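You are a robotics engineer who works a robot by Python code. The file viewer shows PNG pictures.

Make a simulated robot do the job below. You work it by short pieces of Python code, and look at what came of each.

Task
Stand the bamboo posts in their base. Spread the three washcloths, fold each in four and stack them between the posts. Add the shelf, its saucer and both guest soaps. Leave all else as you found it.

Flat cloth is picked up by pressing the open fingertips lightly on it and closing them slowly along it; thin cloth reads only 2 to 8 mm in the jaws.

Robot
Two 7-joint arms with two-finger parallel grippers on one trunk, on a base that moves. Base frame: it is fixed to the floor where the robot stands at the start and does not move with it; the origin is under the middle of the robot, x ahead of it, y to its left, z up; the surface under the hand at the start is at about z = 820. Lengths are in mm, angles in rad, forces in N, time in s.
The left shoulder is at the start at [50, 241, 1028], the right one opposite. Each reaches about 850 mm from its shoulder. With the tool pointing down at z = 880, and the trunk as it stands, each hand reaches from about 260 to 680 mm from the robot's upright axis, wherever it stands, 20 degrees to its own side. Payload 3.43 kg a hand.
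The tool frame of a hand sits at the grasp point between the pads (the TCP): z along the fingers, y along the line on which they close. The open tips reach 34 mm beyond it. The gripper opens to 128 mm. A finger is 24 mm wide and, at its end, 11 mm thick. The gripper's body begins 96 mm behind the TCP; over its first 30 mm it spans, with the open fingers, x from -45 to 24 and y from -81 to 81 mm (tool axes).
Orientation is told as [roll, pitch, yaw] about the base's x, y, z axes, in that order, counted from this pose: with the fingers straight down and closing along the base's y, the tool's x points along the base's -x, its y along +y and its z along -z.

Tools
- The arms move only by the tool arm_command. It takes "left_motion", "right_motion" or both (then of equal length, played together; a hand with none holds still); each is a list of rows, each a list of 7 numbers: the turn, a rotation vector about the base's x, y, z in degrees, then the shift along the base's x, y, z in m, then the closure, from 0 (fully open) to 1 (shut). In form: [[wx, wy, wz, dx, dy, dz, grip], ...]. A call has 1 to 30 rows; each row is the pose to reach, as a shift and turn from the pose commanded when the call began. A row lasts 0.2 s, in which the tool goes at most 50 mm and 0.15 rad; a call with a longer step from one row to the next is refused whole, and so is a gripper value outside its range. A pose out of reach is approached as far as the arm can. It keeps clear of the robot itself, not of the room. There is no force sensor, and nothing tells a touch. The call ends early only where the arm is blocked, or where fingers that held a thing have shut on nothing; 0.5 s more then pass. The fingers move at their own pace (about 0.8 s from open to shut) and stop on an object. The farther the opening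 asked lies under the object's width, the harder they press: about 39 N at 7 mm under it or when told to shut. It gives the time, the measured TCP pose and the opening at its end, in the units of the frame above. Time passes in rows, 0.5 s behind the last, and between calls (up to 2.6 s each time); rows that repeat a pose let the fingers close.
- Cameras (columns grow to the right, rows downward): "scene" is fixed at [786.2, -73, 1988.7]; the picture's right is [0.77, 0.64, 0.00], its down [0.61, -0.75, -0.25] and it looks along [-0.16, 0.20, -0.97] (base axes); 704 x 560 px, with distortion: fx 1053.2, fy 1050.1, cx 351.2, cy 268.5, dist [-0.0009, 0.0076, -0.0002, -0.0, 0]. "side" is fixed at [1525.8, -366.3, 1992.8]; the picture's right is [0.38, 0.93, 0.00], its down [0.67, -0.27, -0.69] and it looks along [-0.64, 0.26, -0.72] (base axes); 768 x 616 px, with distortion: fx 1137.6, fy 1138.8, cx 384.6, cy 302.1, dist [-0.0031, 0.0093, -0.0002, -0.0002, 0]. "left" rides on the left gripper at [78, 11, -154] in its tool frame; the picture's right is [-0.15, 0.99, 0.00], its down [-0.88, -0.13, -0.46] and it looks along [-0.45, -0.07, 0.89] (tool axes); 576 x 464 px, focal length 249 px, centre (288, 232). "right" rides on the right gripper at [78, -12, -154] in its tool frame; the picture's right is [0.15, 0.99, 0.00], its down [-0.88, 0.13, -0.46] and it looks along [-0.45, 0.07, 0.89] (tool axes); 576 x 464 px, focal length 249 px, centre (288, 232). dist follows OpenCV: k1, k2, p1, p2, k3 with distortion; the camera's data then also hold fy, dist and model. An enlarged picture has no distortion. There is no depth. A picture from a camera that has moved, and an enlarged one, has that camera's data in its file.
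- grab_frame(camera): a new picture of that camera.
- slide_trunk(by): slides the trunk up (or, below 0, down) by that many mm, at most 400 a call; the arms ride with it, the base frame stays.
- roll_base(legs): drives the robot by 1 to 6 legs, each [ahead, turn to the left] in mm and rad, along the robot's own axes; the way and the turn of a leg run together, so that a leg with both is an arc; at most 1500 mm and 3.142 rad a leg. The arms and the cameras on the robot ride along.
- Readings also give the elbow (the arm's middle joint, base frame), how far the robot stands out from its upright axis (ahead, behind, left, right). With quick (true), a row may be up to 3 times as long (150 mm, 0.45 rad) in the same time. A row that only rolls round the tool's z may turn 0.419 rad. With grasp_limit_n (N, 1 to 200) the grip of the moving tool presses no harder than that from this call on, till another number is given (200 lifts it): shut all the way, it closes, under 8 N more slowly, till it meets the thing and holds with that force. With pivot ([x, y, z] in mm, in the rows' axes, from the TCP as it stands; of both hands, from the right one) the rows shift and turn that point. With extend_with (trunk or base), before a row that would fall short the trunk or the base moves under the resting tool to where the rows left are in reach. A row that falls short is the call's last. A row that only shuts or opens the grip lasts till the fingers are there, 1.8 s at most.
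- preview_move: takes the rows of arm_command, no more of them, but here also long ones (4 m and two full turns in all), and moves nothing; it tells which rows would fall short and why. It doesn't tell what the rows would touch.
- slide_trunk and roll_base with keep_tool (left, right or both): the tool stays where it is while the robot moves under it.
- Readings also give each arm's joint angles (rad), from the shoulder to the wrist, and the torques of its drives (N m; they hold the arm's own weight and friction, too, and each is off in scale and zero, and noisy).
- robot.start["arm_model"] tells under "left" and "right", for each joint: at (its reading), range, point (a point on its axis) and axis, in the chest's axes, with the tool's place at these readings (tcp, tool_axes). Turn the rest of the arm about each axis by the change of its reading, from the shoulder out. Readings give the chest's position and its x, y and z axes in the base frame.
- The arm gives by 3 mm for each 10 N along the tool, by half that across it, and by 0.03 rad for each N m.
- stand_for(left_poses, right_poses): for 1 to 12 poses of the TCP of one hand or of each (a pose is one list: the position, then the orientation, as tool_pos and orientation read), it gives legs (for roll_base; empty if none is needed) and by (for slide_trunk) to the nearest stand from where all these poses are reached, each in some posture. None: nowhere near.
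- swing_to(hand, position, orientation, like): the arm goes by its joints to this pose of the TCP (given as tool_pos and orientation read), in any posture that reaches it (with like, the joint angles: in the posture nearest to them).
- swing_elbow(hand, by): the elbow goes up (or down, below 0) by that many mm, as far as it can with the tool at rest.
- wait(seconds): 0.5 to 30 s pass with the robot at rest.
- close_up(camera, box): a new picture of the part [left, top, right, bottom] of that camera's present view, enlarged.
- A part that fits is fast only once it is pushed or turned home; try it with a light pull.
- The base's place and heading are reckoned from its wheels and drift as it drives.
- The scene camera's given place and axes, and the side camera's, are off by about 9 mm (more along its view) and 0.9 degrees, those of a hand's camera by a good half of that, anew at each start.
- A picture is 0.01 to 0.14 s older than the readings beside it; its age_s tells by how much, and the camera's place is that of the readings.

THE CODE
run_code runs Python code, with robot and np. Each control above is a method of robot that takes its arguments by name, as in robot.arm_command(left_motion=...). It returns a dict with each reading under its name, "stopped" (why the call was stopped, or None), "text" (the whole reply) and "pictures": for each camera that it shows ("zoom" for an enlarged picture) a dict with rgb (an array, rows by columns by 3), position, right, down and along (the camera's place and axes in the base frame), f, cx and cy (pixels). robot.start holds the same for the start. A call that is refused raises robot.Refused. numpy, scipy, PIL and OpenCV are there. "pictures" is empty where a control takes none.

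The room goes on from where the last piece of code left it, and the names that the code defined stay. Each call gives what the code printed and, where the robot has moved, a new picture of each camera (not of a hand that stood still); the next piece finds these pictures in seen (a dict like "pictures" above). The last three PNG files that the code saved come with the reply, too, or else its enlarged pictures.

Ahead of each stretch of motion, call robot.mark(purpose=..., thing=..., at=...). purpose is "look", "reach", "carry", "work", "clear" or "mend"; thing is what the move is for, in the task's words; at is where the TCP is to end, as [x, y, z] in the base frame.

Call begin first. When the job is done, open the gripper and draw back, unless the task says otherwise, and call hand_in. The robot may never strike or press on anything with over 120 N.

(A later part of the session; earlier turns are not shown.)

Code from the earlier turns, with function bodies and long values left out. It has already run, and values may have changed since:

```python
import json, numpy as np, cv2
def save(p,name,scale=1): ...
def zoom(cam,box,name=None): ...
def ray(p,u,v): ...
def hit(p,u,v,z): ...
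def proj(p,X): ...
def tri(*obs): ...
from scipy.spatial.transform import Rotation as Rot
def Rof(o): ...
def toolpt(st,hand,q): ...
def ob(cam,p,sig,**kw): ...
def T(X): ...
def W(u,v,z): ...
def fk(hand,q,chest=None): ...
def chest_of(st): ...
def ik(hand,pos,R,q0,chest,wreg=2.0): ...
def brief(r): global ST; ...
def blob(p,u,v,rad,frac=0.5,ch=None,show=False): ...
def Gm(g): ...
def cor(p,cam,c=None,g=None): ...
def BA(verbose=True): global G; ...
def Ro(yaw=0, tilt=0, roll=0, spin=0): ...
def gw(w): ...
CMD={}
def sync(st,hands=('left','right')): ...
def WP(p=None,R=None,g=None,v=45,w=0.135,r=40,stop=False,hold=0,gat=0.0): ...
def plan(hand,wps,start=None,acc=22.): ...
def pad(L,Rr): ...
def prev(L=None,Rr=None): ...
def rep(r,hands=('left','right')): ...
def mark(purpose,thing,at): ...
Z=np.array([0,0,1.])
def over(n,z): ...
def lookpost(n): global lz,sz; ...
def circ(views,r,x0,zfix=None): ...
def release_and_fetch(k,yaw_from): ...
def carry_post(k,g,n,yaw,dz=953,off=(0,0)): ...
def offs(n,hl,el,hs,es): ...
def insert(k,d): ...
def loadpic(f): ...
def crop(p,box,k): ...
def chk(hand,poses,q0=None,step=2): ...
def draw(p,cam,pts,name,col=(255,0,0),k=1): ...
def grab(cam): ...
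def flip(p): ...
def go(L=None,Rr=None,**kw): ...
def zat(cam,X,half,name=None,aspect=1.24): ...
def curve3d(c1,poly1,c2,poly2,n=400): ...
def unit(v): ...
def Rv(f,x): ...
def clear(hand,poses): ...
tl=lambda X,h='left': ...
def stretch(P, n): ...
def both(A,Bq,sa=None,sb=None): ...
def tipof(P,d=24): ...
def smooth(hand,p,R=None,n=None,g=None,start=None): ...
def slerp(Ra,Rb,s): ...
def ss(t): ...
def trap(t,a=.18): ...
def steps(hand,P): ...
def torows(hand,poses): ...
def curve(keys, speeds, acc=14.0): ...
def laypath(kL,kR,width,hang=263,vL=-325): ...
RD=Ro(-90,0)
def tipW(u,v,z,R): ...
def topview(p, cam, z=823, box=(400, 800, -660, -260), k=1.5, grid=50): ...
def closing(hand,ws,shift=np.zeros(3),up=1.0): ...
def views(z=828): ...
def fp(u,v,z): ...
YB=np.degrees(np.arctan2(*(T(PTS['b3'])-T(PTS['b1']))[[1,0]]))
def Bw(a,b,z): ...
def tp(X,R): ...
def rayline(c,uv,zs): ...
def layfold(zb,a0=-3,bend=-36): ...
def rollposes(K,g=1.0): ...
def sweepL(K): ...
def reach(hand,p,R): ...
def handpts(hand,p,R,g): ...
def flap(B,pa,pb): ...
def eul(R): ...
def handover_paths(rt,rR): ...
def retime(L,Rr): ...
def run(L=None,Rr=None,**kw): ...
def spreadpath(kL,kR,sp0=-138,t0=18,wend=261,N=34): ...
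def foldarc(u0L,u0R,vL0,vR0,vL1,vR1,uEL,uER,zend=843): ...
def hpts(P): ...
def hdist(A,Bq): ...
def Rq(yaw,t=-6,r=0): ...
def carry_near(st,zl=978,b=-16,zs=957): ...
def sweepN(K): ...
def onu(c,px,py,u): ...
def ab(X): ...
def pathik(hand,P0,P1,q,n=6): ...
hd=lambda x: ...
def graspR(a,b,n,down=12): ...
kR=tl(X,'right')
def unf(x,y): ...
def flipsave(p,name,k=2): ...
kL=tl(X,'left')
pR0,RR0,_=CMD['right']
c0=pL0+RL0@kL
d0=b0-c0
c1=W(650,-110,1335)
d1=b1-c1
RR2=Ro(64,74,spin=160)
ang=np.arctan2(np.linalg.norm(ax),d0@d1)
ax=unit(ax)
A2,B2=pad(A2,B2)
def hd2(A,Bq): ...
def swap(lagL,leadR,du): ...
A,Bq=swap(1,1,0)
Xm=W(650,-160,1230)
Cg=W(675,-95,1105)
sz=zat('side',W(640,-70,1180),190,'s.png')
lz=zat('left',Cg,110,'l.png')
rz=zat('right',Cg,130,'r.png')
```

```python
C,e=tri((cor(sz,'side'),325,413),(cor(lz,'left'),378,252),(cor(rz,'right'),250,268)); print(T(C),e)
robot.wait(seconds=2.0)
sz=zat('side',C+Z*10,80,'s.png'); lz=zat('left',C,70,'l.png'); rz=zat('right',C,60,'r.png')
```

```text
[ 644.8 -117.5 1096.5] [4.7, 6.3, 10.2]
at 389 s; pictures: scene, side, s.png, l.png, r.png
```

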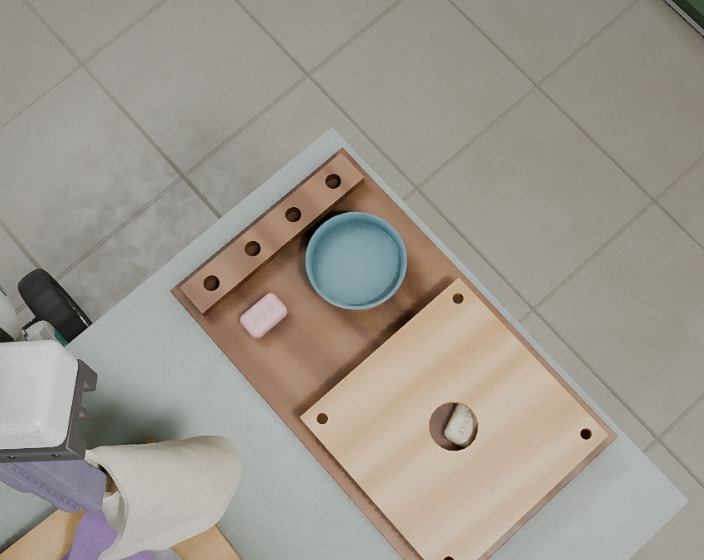

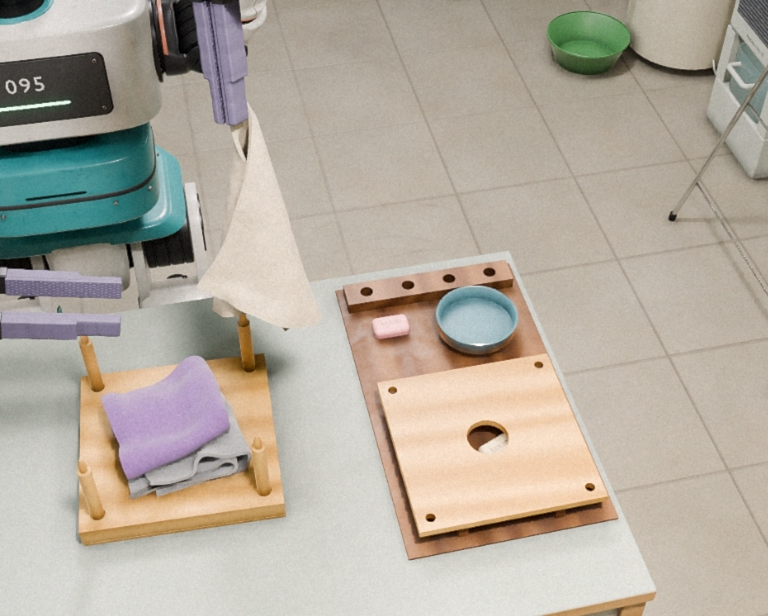

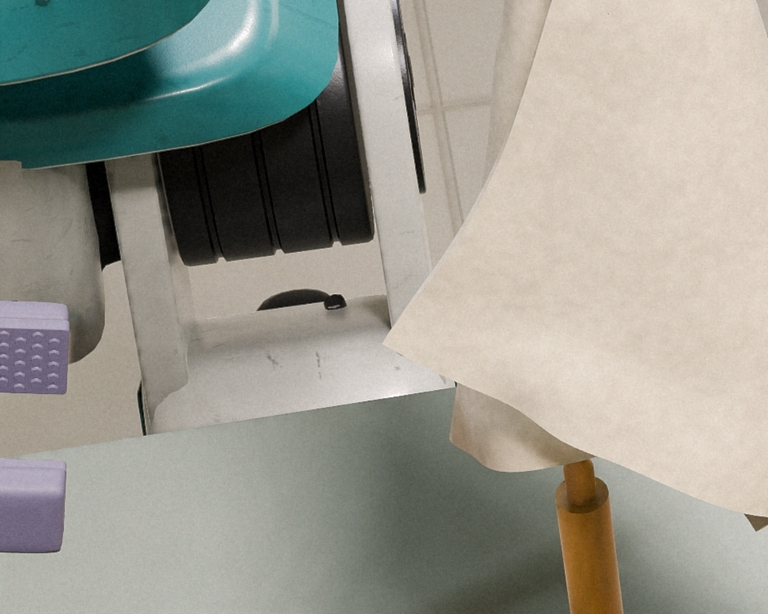

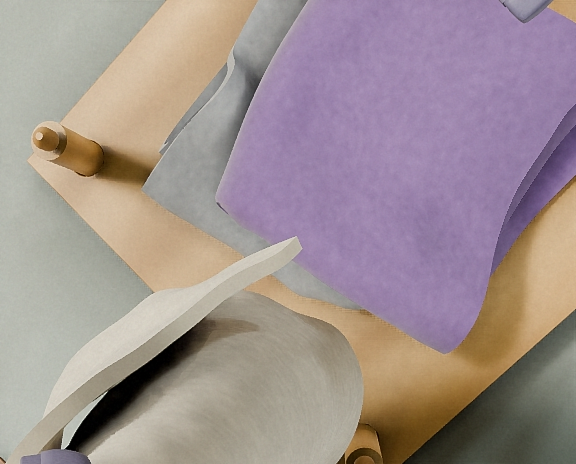

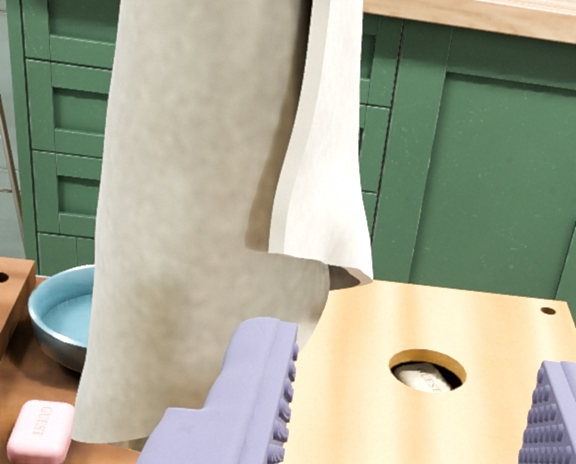

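```python
cs,cl,cr_=cor(sz,'side'),cor(lz,'left'),cor(rz,'right')
C,e=tri((cs,383,343),(cl,299,242),(cr_,276,253)); print(T(C),e)
print('bottom'); Eb=curve3d(cs,[(420,365),(460,385),(510,405),(560,440)],cr_,[(280,253),(310,258),(345,265),(371,280)])
print('up'); Eu=curve3d(cs,[(410,303),(440,260),(475,205),(505,145)],cr_,[(276,253),(280,205),(295,150),(308,100),(315,50),(320,0)])
flap(C,Eb[1],Eu[1])
for q in ((240,292),(290,308),(330,322),(358,360),(362,400)): print(q,T(hit(cl,*q,1085)),T(hit(cl,*q,1050)))
```

```text
[ 641.6 -118.4 1091.2] [1.2, 1.1, 0.2]
bottom
   (420, 365) [ 648.2 -111.  1087.4] [0.0, 0.0]
   (460, 385) [ 652.8 -101.5 1082.4] [0.0, 0.0]
   (510, 405) [ 656.6  -89.5 1075.9] [0.0, 0.0]
   (560, 440) [ 664.9  -78.  1068.5] [0.0, 0.0]
up
   (410, 303) [ 641.7 -111.  1104.1] [0.0, 0.0]
   (440, 260) [ 645.1 -101.7 1121. ] [0.0, 0.0]
   (475, 205) [ 646.6  -90.8 1139.8] [0.0, 0.0]
   (505, 145) [ 643.3  -82.  1148.9] [5.2, 5.2]
edge a (56, -24) edge b (78, 60) diag (64, 19) normal (-29, 10) angle 86
(240, 292) [ 644.9  -94.4 1085. ] [ 646.5  -92.2 1050. ]
(290, 308) [ 630.  -101.1 1085. ] [ 630.3  -99.5 1050. ]
(330, 322) [ 617.9 -106.3 1085. ] [ 617.2 -105.1 1050. ]
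(358, 360) [ 603.3 -103.7 1085. ] [ 601.4 -102.3 1050. ]
(362, 400) [ 593.6  -95.8 1085. ] [ 590.9  -93.7 1050. ]
at 389 s; pictures: none, as the robot has not moved
```

```python
RR=Ro(72,76,spin=180); f=RR[:,2]
tg=C+RR[:,0]*4-f*10+RR[:,1]*7
print(T(RR[:,1]))
Bq=plan('right',[WP(tg-f*55,RR,gw(34),v=20,r=22),WP(tg,RR,v=11)],acc=9)
mark('reach','cream washcloth',tg)
go(None,Bq)
sz=zat('side',C+Z*10,70,'s.png'); lz=zat('left',C,60,'l.png'); rz=zat('right',C,45,'r.png')
```

```text
[ 1.  -0.3  0. ]
10 rows: every row is in reach
t 391.4 right uvz [ 645.7 -128.4 1098. ] err [0.1 0.5 0.5] [-0.1  0.  -0. ] w 34.3 q [1.94, 0.32, -1.93, 1.72, -0.85, -0.03, -0.39] elb [ 470.4 -618.  1230. ] tq [14.38, 1.65, 6.8, -1.99, -0.02, -0.98, 0.0]
at 393 s; pictures: scene, right, side, s.png, l.png, r.png
```

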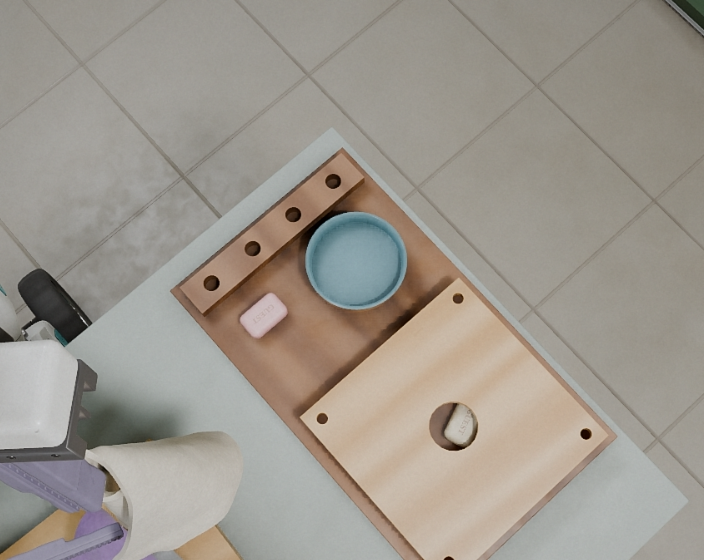

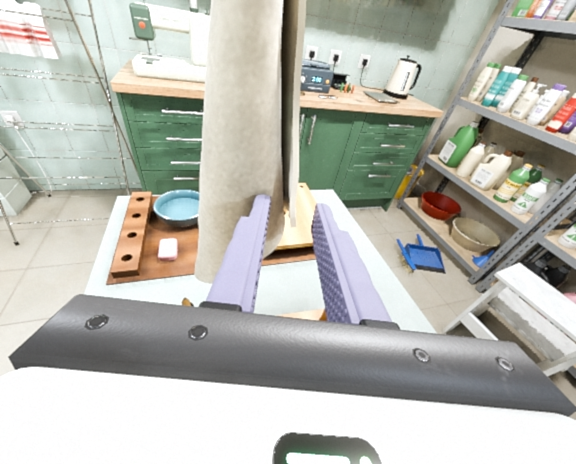

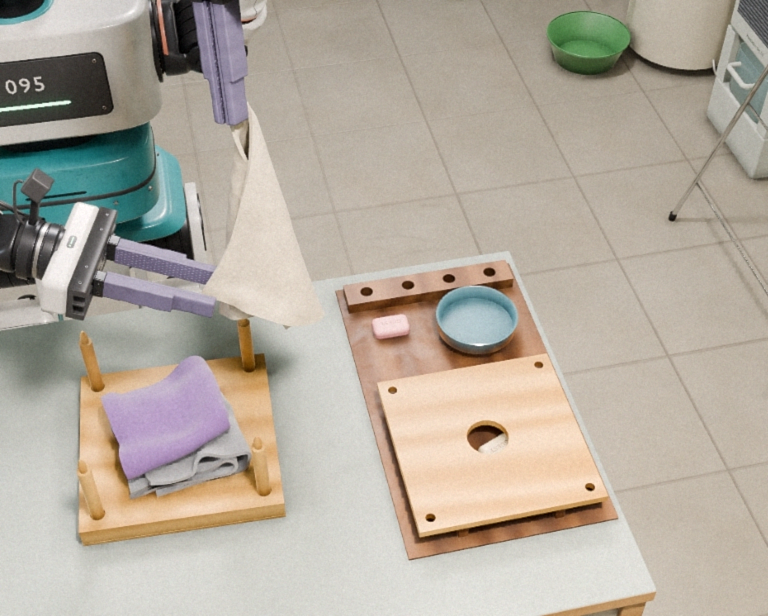

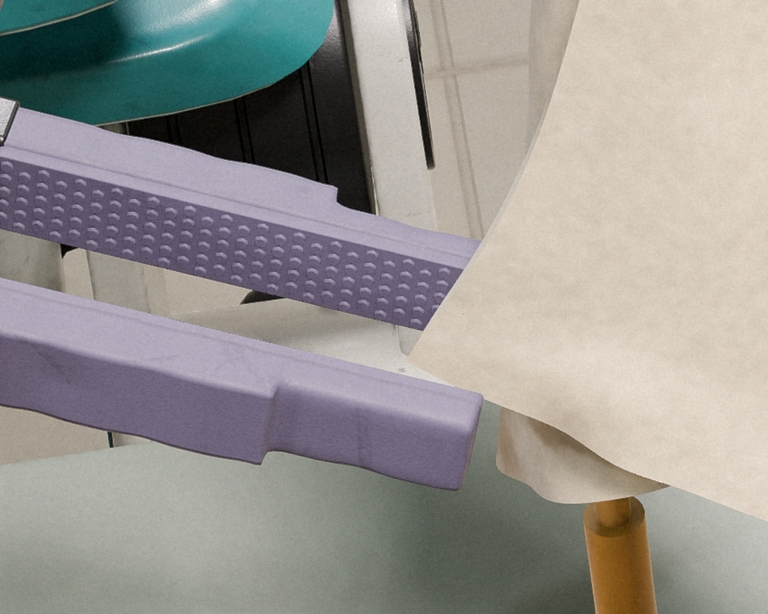

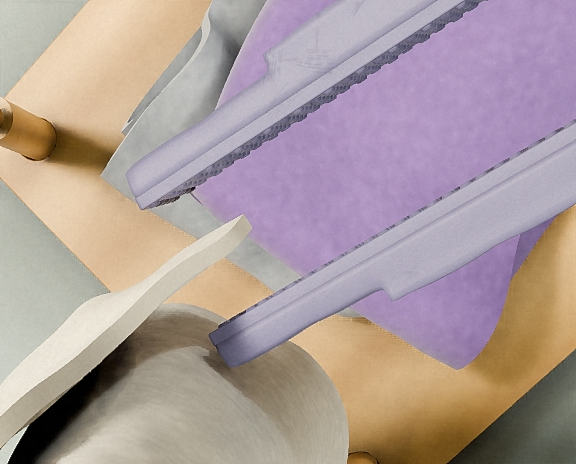

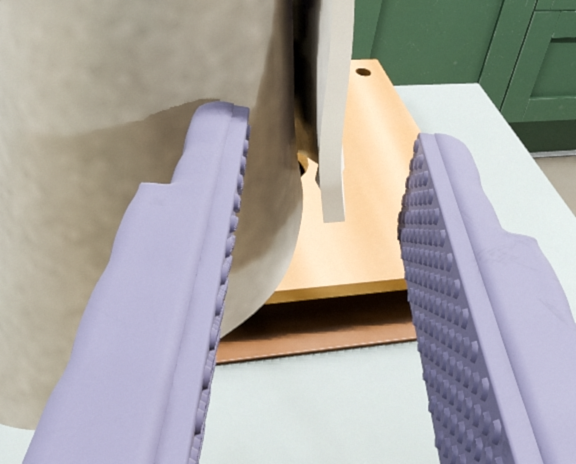

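```python
X,e=tri((cor(sz,'side'),408,355),(cor(lz,'left'),246,219),(cor(rz,'right'),333,221)); print(T(X),e,tl(X,'right'))
kR=tl(X,'right'); kR[1]=0
assert kR[2]<18
run(None,[(CMD['right'][0],CMD['right'][1],1.0)],grasp_limit_n=25)
print(kL,kR)
A,Bq=spreadpath(kL,kR,wend=259); chk('left',A); chk('right',Bq); pv=prev(A,Bq)
sz=zat('side',C+Z*10,70,'s.png'); lz=zat('left',C,60,'l.png')
```

```text
[ 651.2 -115.  1092.8] [1.6, 1.7, 1.6] [-1.   1.1 15.6]
t 394.9 right uvz [ 645.7 -128.6 1098.1] err [0.2 0.2 0.6] [-0.1  0.  -0. ] w 2.6 q [1.94, 0.32, -1.93, 1.72, -0.85, -0.03, -0.39] elb [ 470.4 -618.  1230. ] tq [14.22, 1.59, 6.9, -2.53, -0.04, -1.0, -0.06]
[6.4 0.  9.2] [-1.   0.  15.6]
w0 243.84314423856884
left ik worst 0.0 q [2.47, 0.03, -1.75, 1.17, 1.74, -1.46, -0.43] elbow [ 394.7  -65.5 1368.1]
right ik worst 0.0 q [2.76, 0.78, -2.16, 1.57, -1.26, 1.28, -0.92] elbow [ 283.8 -739.5 1339.5]
34 rows: every row is in reach
at 396 s; pictures: scene, right, side, s.png, l.png
```

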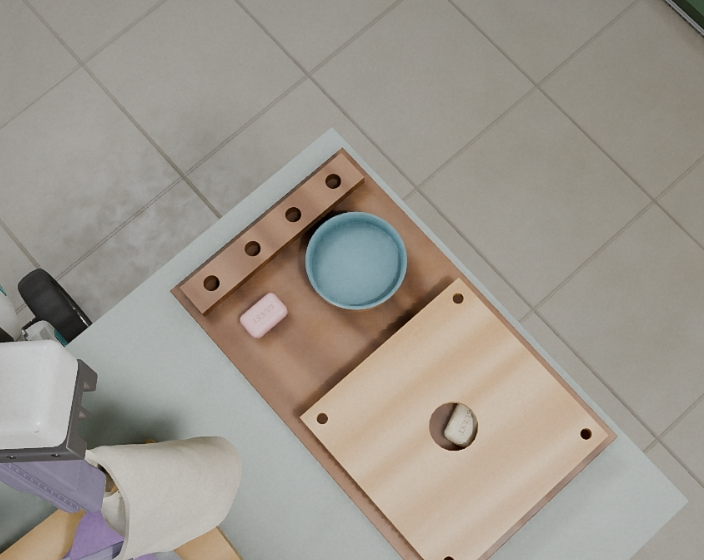

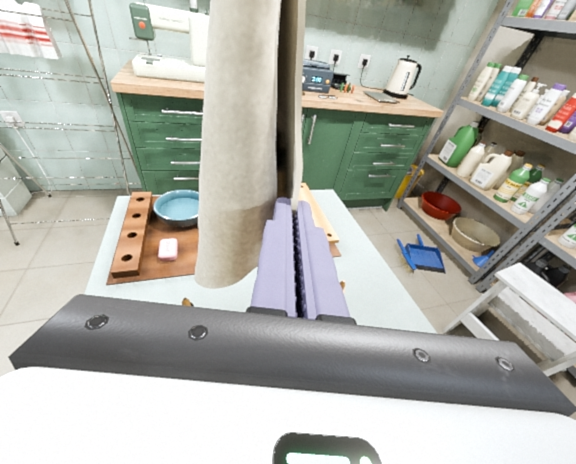

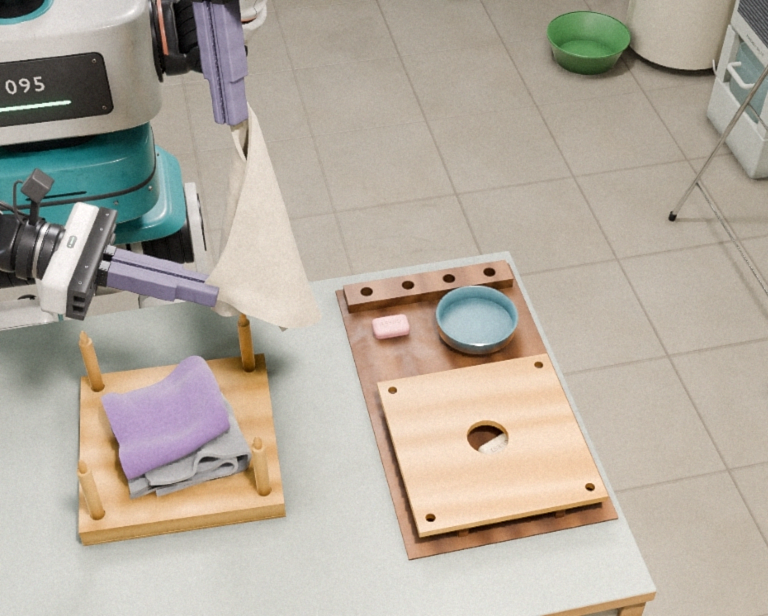

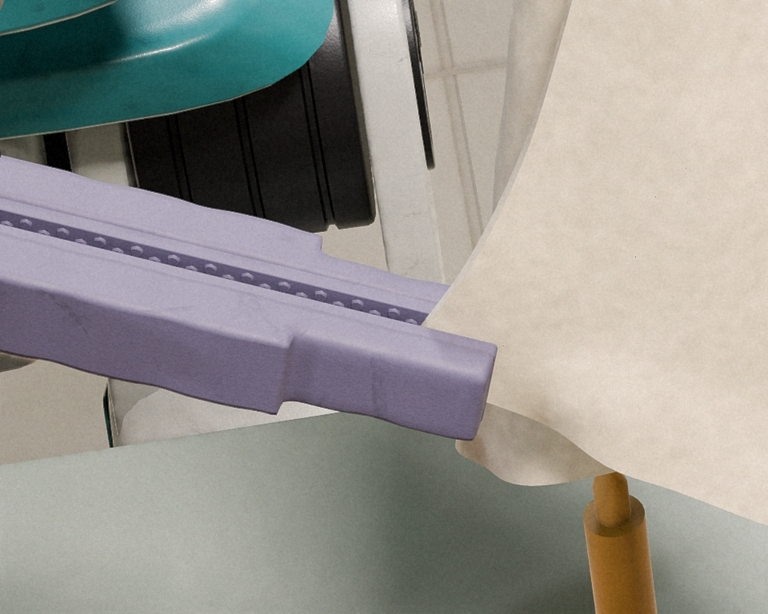

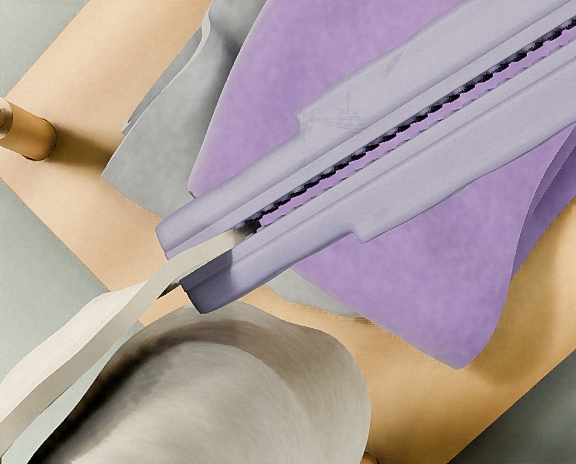

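```python
kR=np.array([-1,0,14.])
def pose6(p,R): return [float(x) for x in p]+[float(x) for x in eul(R)]
for u,v,t in ((650,-446,10),(650,-446,14),(650,-435,12),(650,-420,12),(690,-446,20),(620,-446,4),(650,-465,14)):
    R=Ro(0,t); r=robot.stand_for(left_poses=[pose6(tipW(u,v,827,R),R),pose6(tipW(u,v,960,R),R)]); print(u,v,t,int(reach('left',tipW(u,v,827,R),R)),r['text'][:150])
for roll,t in ((12,15),(18,15),(24,10),(24,18),(30,10)):
    R=Ro(YB,t,roll=roll); r=robot.stand_for(right_poses=[pose6(tp(Bw(10,140,985),R),R)]); print('right',roll,t,int(reach('right',tp(Bw(10,140,985),R),R)),r['text'][:150])
```

```text
650 -446 10 566 legs: [[0.0, 0.785], [-106.1, 0.0], [0.0, -1.309]]
by: -100.0
650 -446 14 554 legs: [[0.0, 0.785], [-106.1, 0.0], [0.0, -1.309]]
by: -100.0
650 -435 12 552 legs: [[0.0, 0.785], [-106.1, 0.0], [0.0, -1.309]]
by: -100.0
650 -420 12 542 legs: [[0.0, 0.785], [-106.1, 0.0], [0.0, -1.309]]
by: -100.0
690 -446 20 563 legs: [[0.0, 0.785], [-106.1, 0.0], [0.0, -1.309]]
by: -100.0
620 -446 4 565 legs: [[0.0, 0.785], [-106.1, 0.0], [0.0, -1.309]]
by: -100.0
650 -465 14 567 legs: [[0.0, 0.785], [-106.1, 0.0], [0.0, -1.309]]
by: -100.0
right 12 15 615 legs: [[0.0, -1.25], [-237.2, 0.0], [0.0, 1.511]]
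by: 0.0
right 18 15 595 legs: [[0.0, -0.785], [-106.1, 0.0], [0.0, 1.309]]
by: 0.0
right 24 10 591 legs: [[0.0, -0.785], [-106.1, 0.0], [0.0, 1.309]]
by: 0.0
right 24 18 567 legs: [[0.0, -1.107], [-167.7, 0.0], [0.0, 1.368]]
by: 0.0
right 30 10 574 legs: [[0.0, -0.785], [-106.1, 0.0], [0.0, 1.309]]
by: 0.0
at 396 s; pictures: scene, side
```

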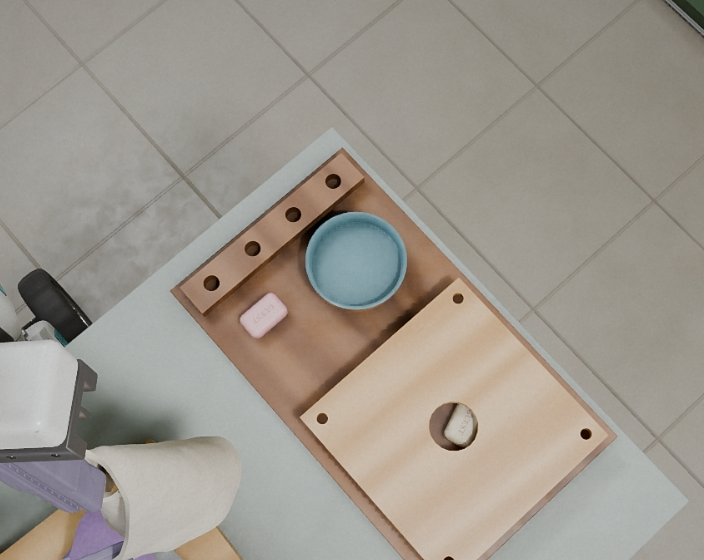

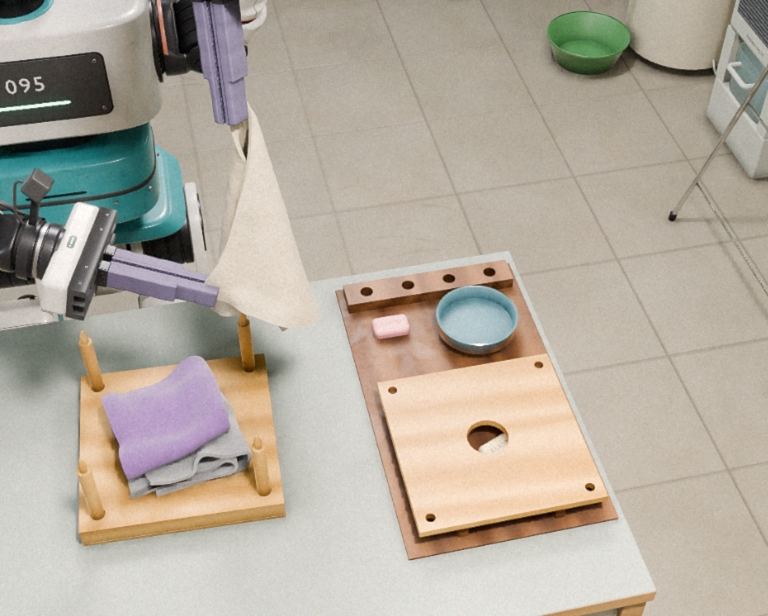

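```python
RS=Ro(72,58,spin=180)
preL=A[3::4]+[A[-1],(W(650,-345,1050),Ro(-90,10),0.4),(W(650,-345,890),RD,0.4),(W(650,-380,900),Ro(-45,12),0.4)]
preR=Bq[3::4]+[Bq[-1],(W(620,-660,1120),RS,0.4)]*1; preR+= [preR[-1]]*(len(preL)-len(preR))
def test(hand,tail,preL=preL,preR=preR):
    L=preL+(tail if hand=='left' else [preL[-1]]*len(tail)); Rr=preR+(tail if hand=='right' else [preR[-1]]*len(tail))
    r=robot.preview_move(left_motion=torows('left',L),right_motion=torows('right',Rr)); return r['text'][:230]
for u,v,t in ((650,-446,10),(650,-446,6),(650,-435,8),(650,-420,8),(650,-405,8),(690,-446,14),(690,-430,14)):
    R=Ro(0,t); print(u,v,t,int(reach('left',tipW(u,v,827,R),R)),len(preL),test('left',[(tipW(u,v,860,R),R,.4),(tipW(u,v,827,R),R,.4),(tipW(u,v,960,R),R,.4)]))
```

```text
650 -446 10 566 12 left hand would fall short: row 15 (row 15: the arm would meet the robot's body; short by 58.0 mm and 0.0 rad; no clear posture reaches the last pose from here; it does with the base 200.0 mm ahead and 0.0 to the left; with extend
650 -446 6 580 12 left hand would fall short: row 13, 14, 15 (row 13: the arm would meet the robot's body; short by 5.0 mm and 0.052 rad; no clear posture reaches the last pose from here; it does with the base 200.0 mm ahead and 0.0 to the left; wi
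650 -435 8 565 12 every row is in reach
650 -420 8 555 12 every row is in reach
650 -405 8 545 12 every row is in reach
690 -446 14 582 12 left hand would fall short: row 13, 14, 15 (row 13: the arm would meet the robot's body; short by 5.0 mm and 0.052 rad; no clear posture reaches the last pose from here; it does with the base 200.0 mm ahead and 0.0 to the left; wi
690 -430 14 571 12 every row is in reach
at 396 s; pictures: scene, side
```

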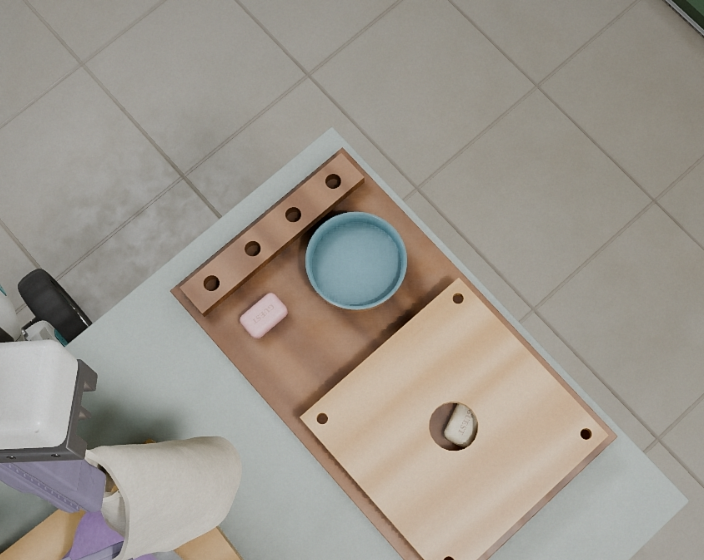

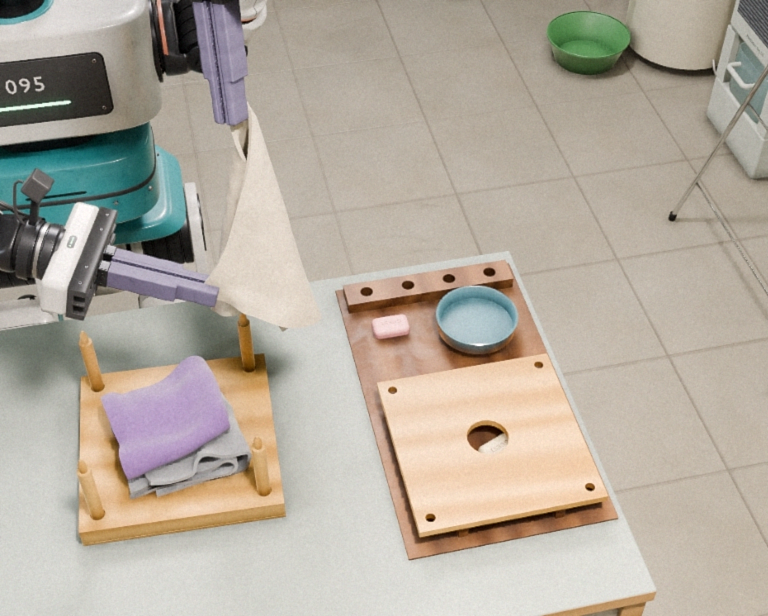

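```python
def spreadpath(kL,kR,sp0=-138,t0=18,wend=260,wmid=226,N=34,b1=np.array([700,-312,1270.])):
    pL,RL,_=CMD['left']; pR,RR,_=CMD['right']
    b0=T(pL+RL@kL); c0=T(pR+RR@kR); d0=c0-b0; w0=np.linalg.norm(d0); d1=np.array([0,-1.,0]); u0=d0/w0
    ax=np.cross(u0,d1); ang=np.arctan2(np.linalg.norm(ax),u0@d1); ax/=np.linalg.norm(ax)
    A=[];Bq=[]; Rend=Ro(0,45,spin=90)
    for j in range(1,N+1):
        t=j/N; s=trap(t,.22); s2=ss(t)
        R=Ro(0,t0+(45-t0)*s2,spin=sp0+(90-sp0)*s)
        b=b0+(b1-b0)*np.array([s2,s2,ss(max(0,2*t-1))])
        w=w0+(wmid-w0)*ss(min(1,t/.22))+(wend-wmid)*ss(max(0,(t-.55)/.45))
        c=b+Rot.from_rotvec(ax*ang*ss(min(1,t*1.15))).apply(u0)*w
        R2=slerp(RR,Rend,s2)
        A.append((W(*b)-R@kL,R,1.0)); Bq.append((W(*c)-R2@kR,R2,1.0))
    return A,Bq
A,Bq=spreadpath(kL,kR)
mark('work','cream washcloth',Bq[-1][0])
go(A,Bq)
```

```text
34 rows: every row is in reach
t 403.6 left uvz [ 693.5 -318.  1276.3] err [-0.   0.4 -0.2] [-0.3  0.1  0.2] w 2.8 q [2.46, 0.05, -1.77, 1.19, 1.73, -1.44, -0.44] elb [ 398.   -56.4 1366. ] tq [10.29, 3.89, 3.61, -4.11, -0.83, 0.15, -0.04]
t 403.6 right uvz [ 689.6 -570.9 1279.7] err [-0.5  0.1 -0.2] [ 0.1 -0.2 -0. ] w 2.8 q [2.65, 0.78, -2.03, 1.56, -1.35, 1.31, -0.88] elb [ 303.8 -741.1 1328. ] tq [10.65, -3.94, 5.0, -4.05, -0.49, -0.53, -0.07]
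at 404 s; pictures: scene, right, left, side
```

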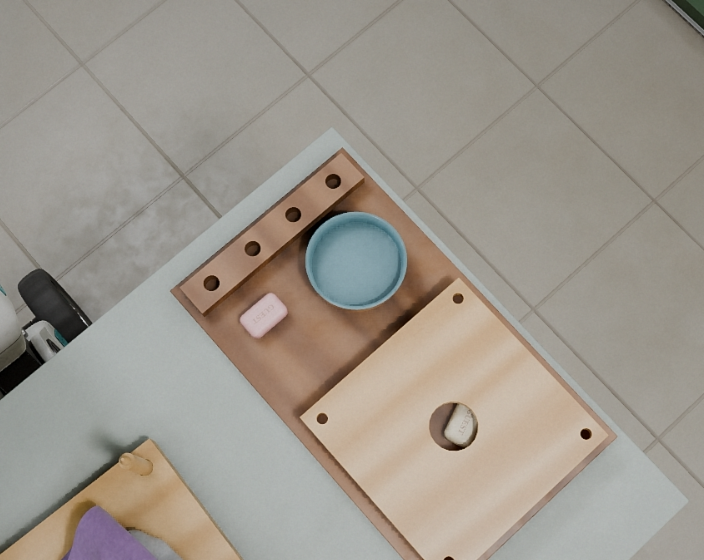

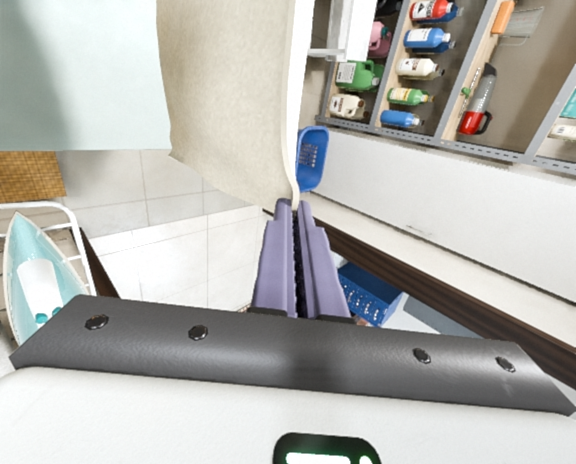

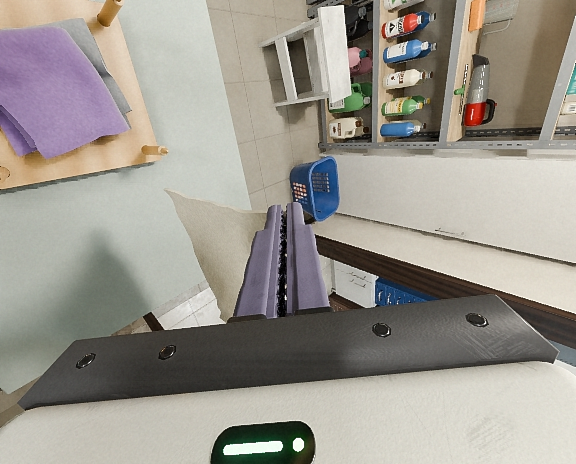

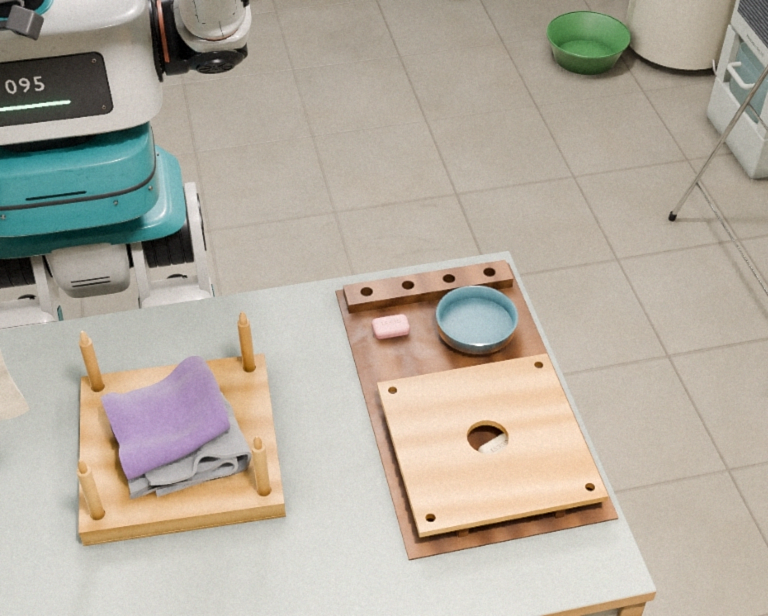

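```python
S=grab('side');Lf=grab('left');Rt=grab('right')
X,e=tri((cor(S,'side'),27,408),(cor(Lf,'left'),165,190)); print(T(X),e, np.linalg.norm(X-(CMD['left'][0]+CMD['left'][1]@kL)))
print(T(hit(cor(Rt,'right'),170,155,X[2])))
sb=cor(S,'side'); print('base corners',T(hit(sb,80,531,849)),T(hit(sb,80,377,849)),T(hit(sb,82,545,820)))
A,Bq=laypath(kL,kR,263,vL=-309); print(len(A),T(A[-1][0]),T(Bq[-1][0]))
clear('left',A); pv=prev(A,Bq)
```

```text
[ 705.5 -320.6 1009.1] [0.3, 0.3] 261.05156619460115
[ 721.8 -583.2 1009.1]
base corners [ 766.5 -296.5  849. ] [ 529.6 -288.3  849. ] [ 766.6 -299.7  820. ]
23 [ 464.4 -315.4  864.1] [ 463.6 -571.   868.8]
left post clearance 29 lowest body z 946
23 rows: every row is in reach
at 405 s; pictures: scene, side
```

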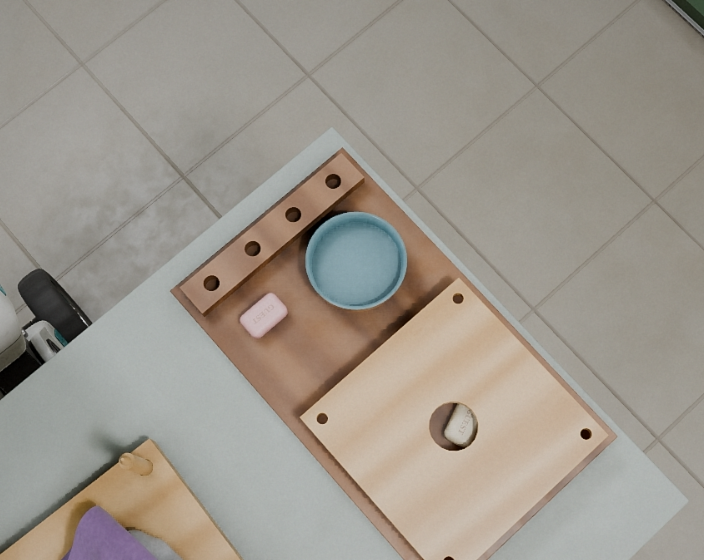

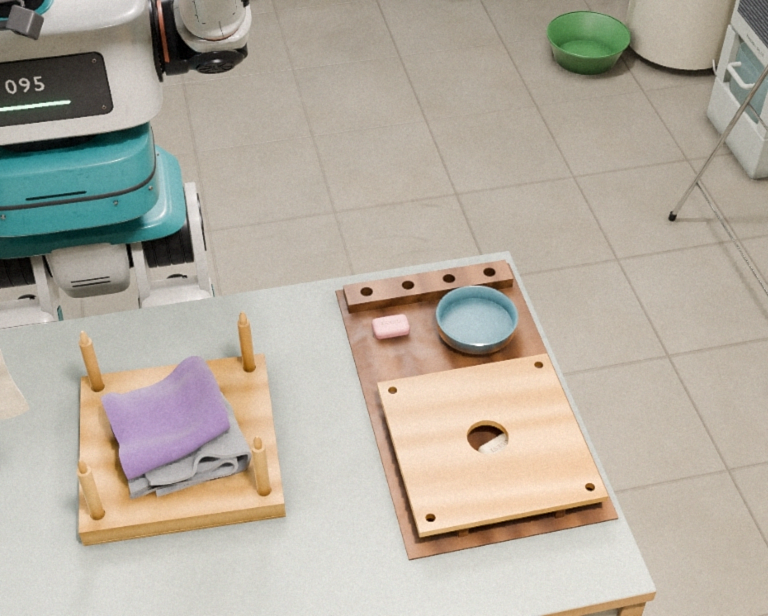

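```python
A,Bq=laypath(kL,kR,263,vL=-305); clear('left',A)
mark('carry','cream washcloth',Bq[-1][0])
go(A,Bq)
l0,r0=views(824)
```

```text
left post clearance 25 lowest body z 946
23 rows: every row is in reach
t 409.6 left uvz [ 465.  -310.9  864. ] err [ 0.6  0.4 -0.1] [-0.1  0.2 -0. ] w 2.8 q [1.99, 0.05, -2.01, 2.07, 1.6, -1.08, 0.4] elb [ 485.7  -59.5 1250. ] tq [9.39, 2.02, 4.68, -1.04, 0.0, -0.18, -0.04]
t 409.6 right uvz [ 463.3 -566.8  869.6] err [-0.2  0.2  0.8] [0.  0.1 0. ] w 2.8 q [1.95, 1.29, -2.11, 2.48, -1.8, 1.31, -0.39] elb [ 283.3 -827.4 1159. ] tq [7.49, -2.03, 4.87, -0.31, -0.02, 0.13, -0.05]
at 410 s; pictures: scene, right, left, side, z1.png
```

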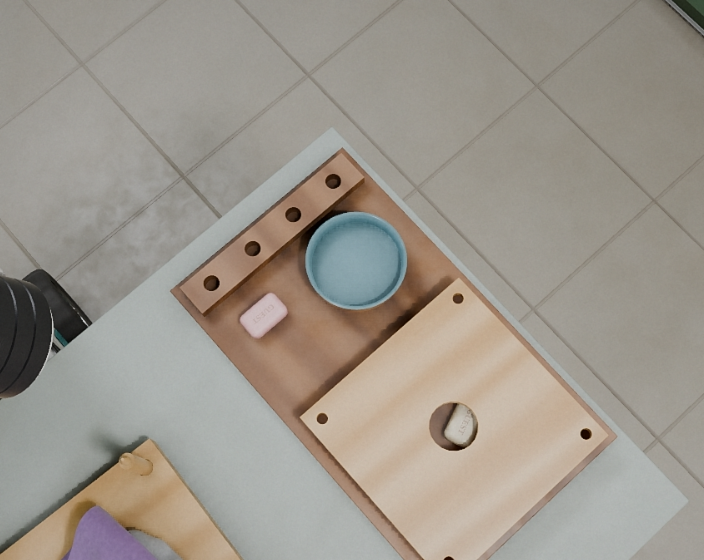

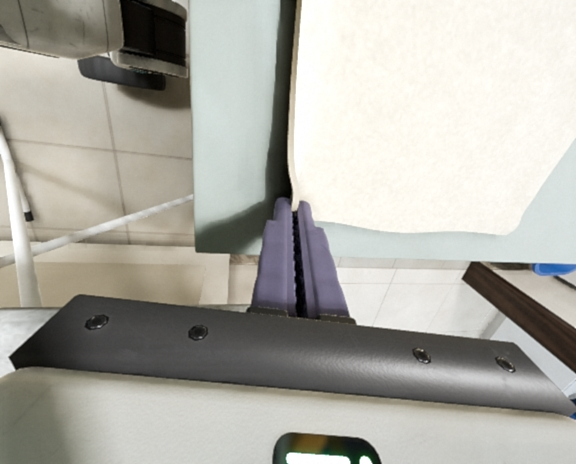

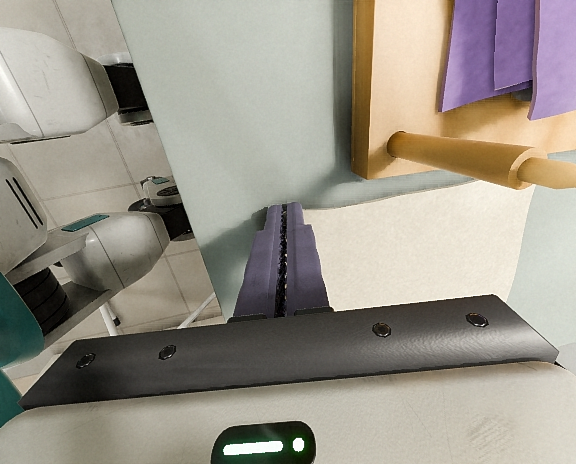

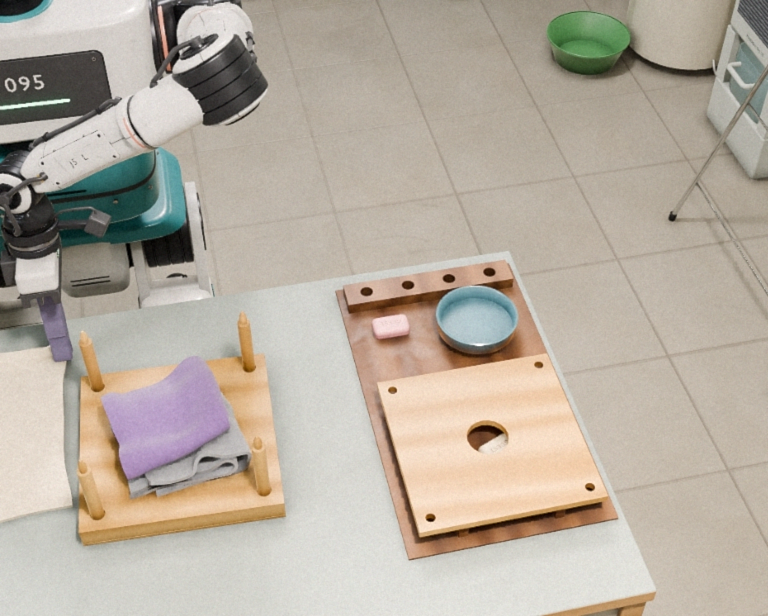

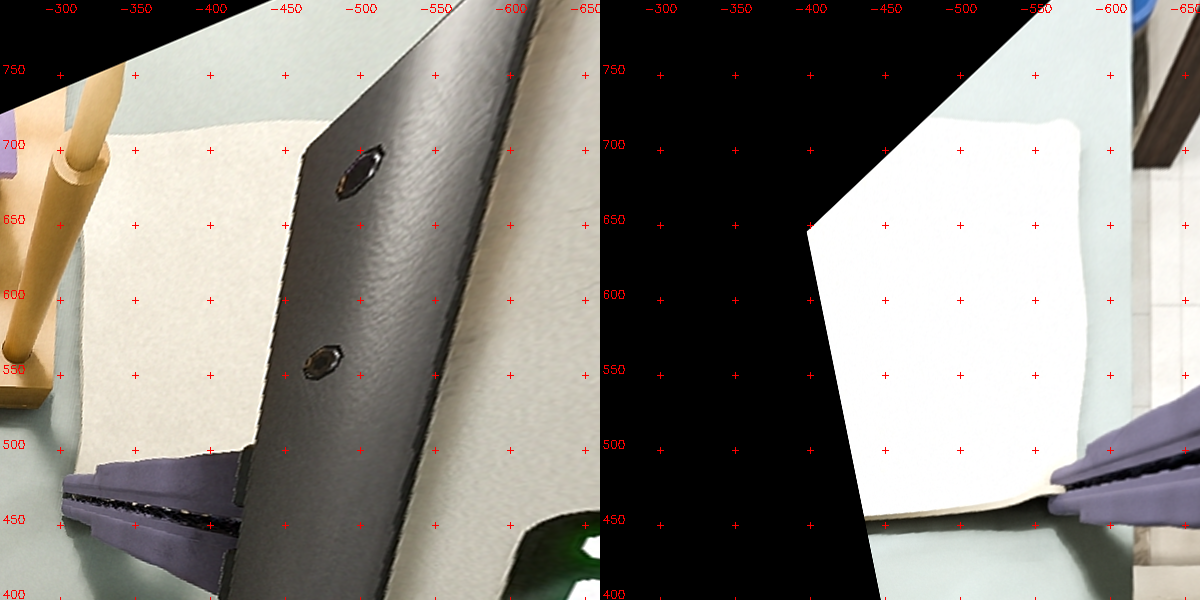

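```python
out={}
for h,v in (('left',-318),('right',-566)):
    p0,R_,_=CMD[h]
    out[h]=[(p0,R_,gw(56))]+plan(h,[WP(tipW(470,v,847,RD),RD,gw(56),v=12)],start=(p0,R_,gw(56)))
A,Bq=both(out['left'],out['right']); clear('left',A)
mark('clear','cream washcloth',Bq[-1][0])
go(A,Bq)
l0,r0=views(824)
rz=zat('right',W(715,-575,824),50,'r.png'); lz=zoom('left',[400,0,576,142],'l.png')
```

```text
left post clearance 29 lowest body z 946
4 rows: every row is in reach
t 411.6 left uvz [ 469.7 -317.5  881.4] err [-0.3  0.5  0.4] [ 0. -0.  0.] w 56.6 q [1.94, 0.1, -1.94, 1.93, 1.82, -1.15, 0.15] elb [ 490.8  -41.4 1235. ] tq [10.63, 0.93, 5.09, -0.82, -0.16, -0.03, 0.05]
t 411.6 right uvz [ 469.8 -566.1  881.4] err [-0.2 -0.1  0.4] [-0.1  0.  -0. ] w 56.3 q [1.96, 1.18, -2.06, 2.31, -1.55, 1.38, -0.5] elb [ 311.7 -814.8 1173. ] tq [8.74, -1.87, 5.7, -0.1, -0.08, 0.03, 0.01]
at 412 s; pictures: scene, right, left, side, z1.png, r.png, l.png
```

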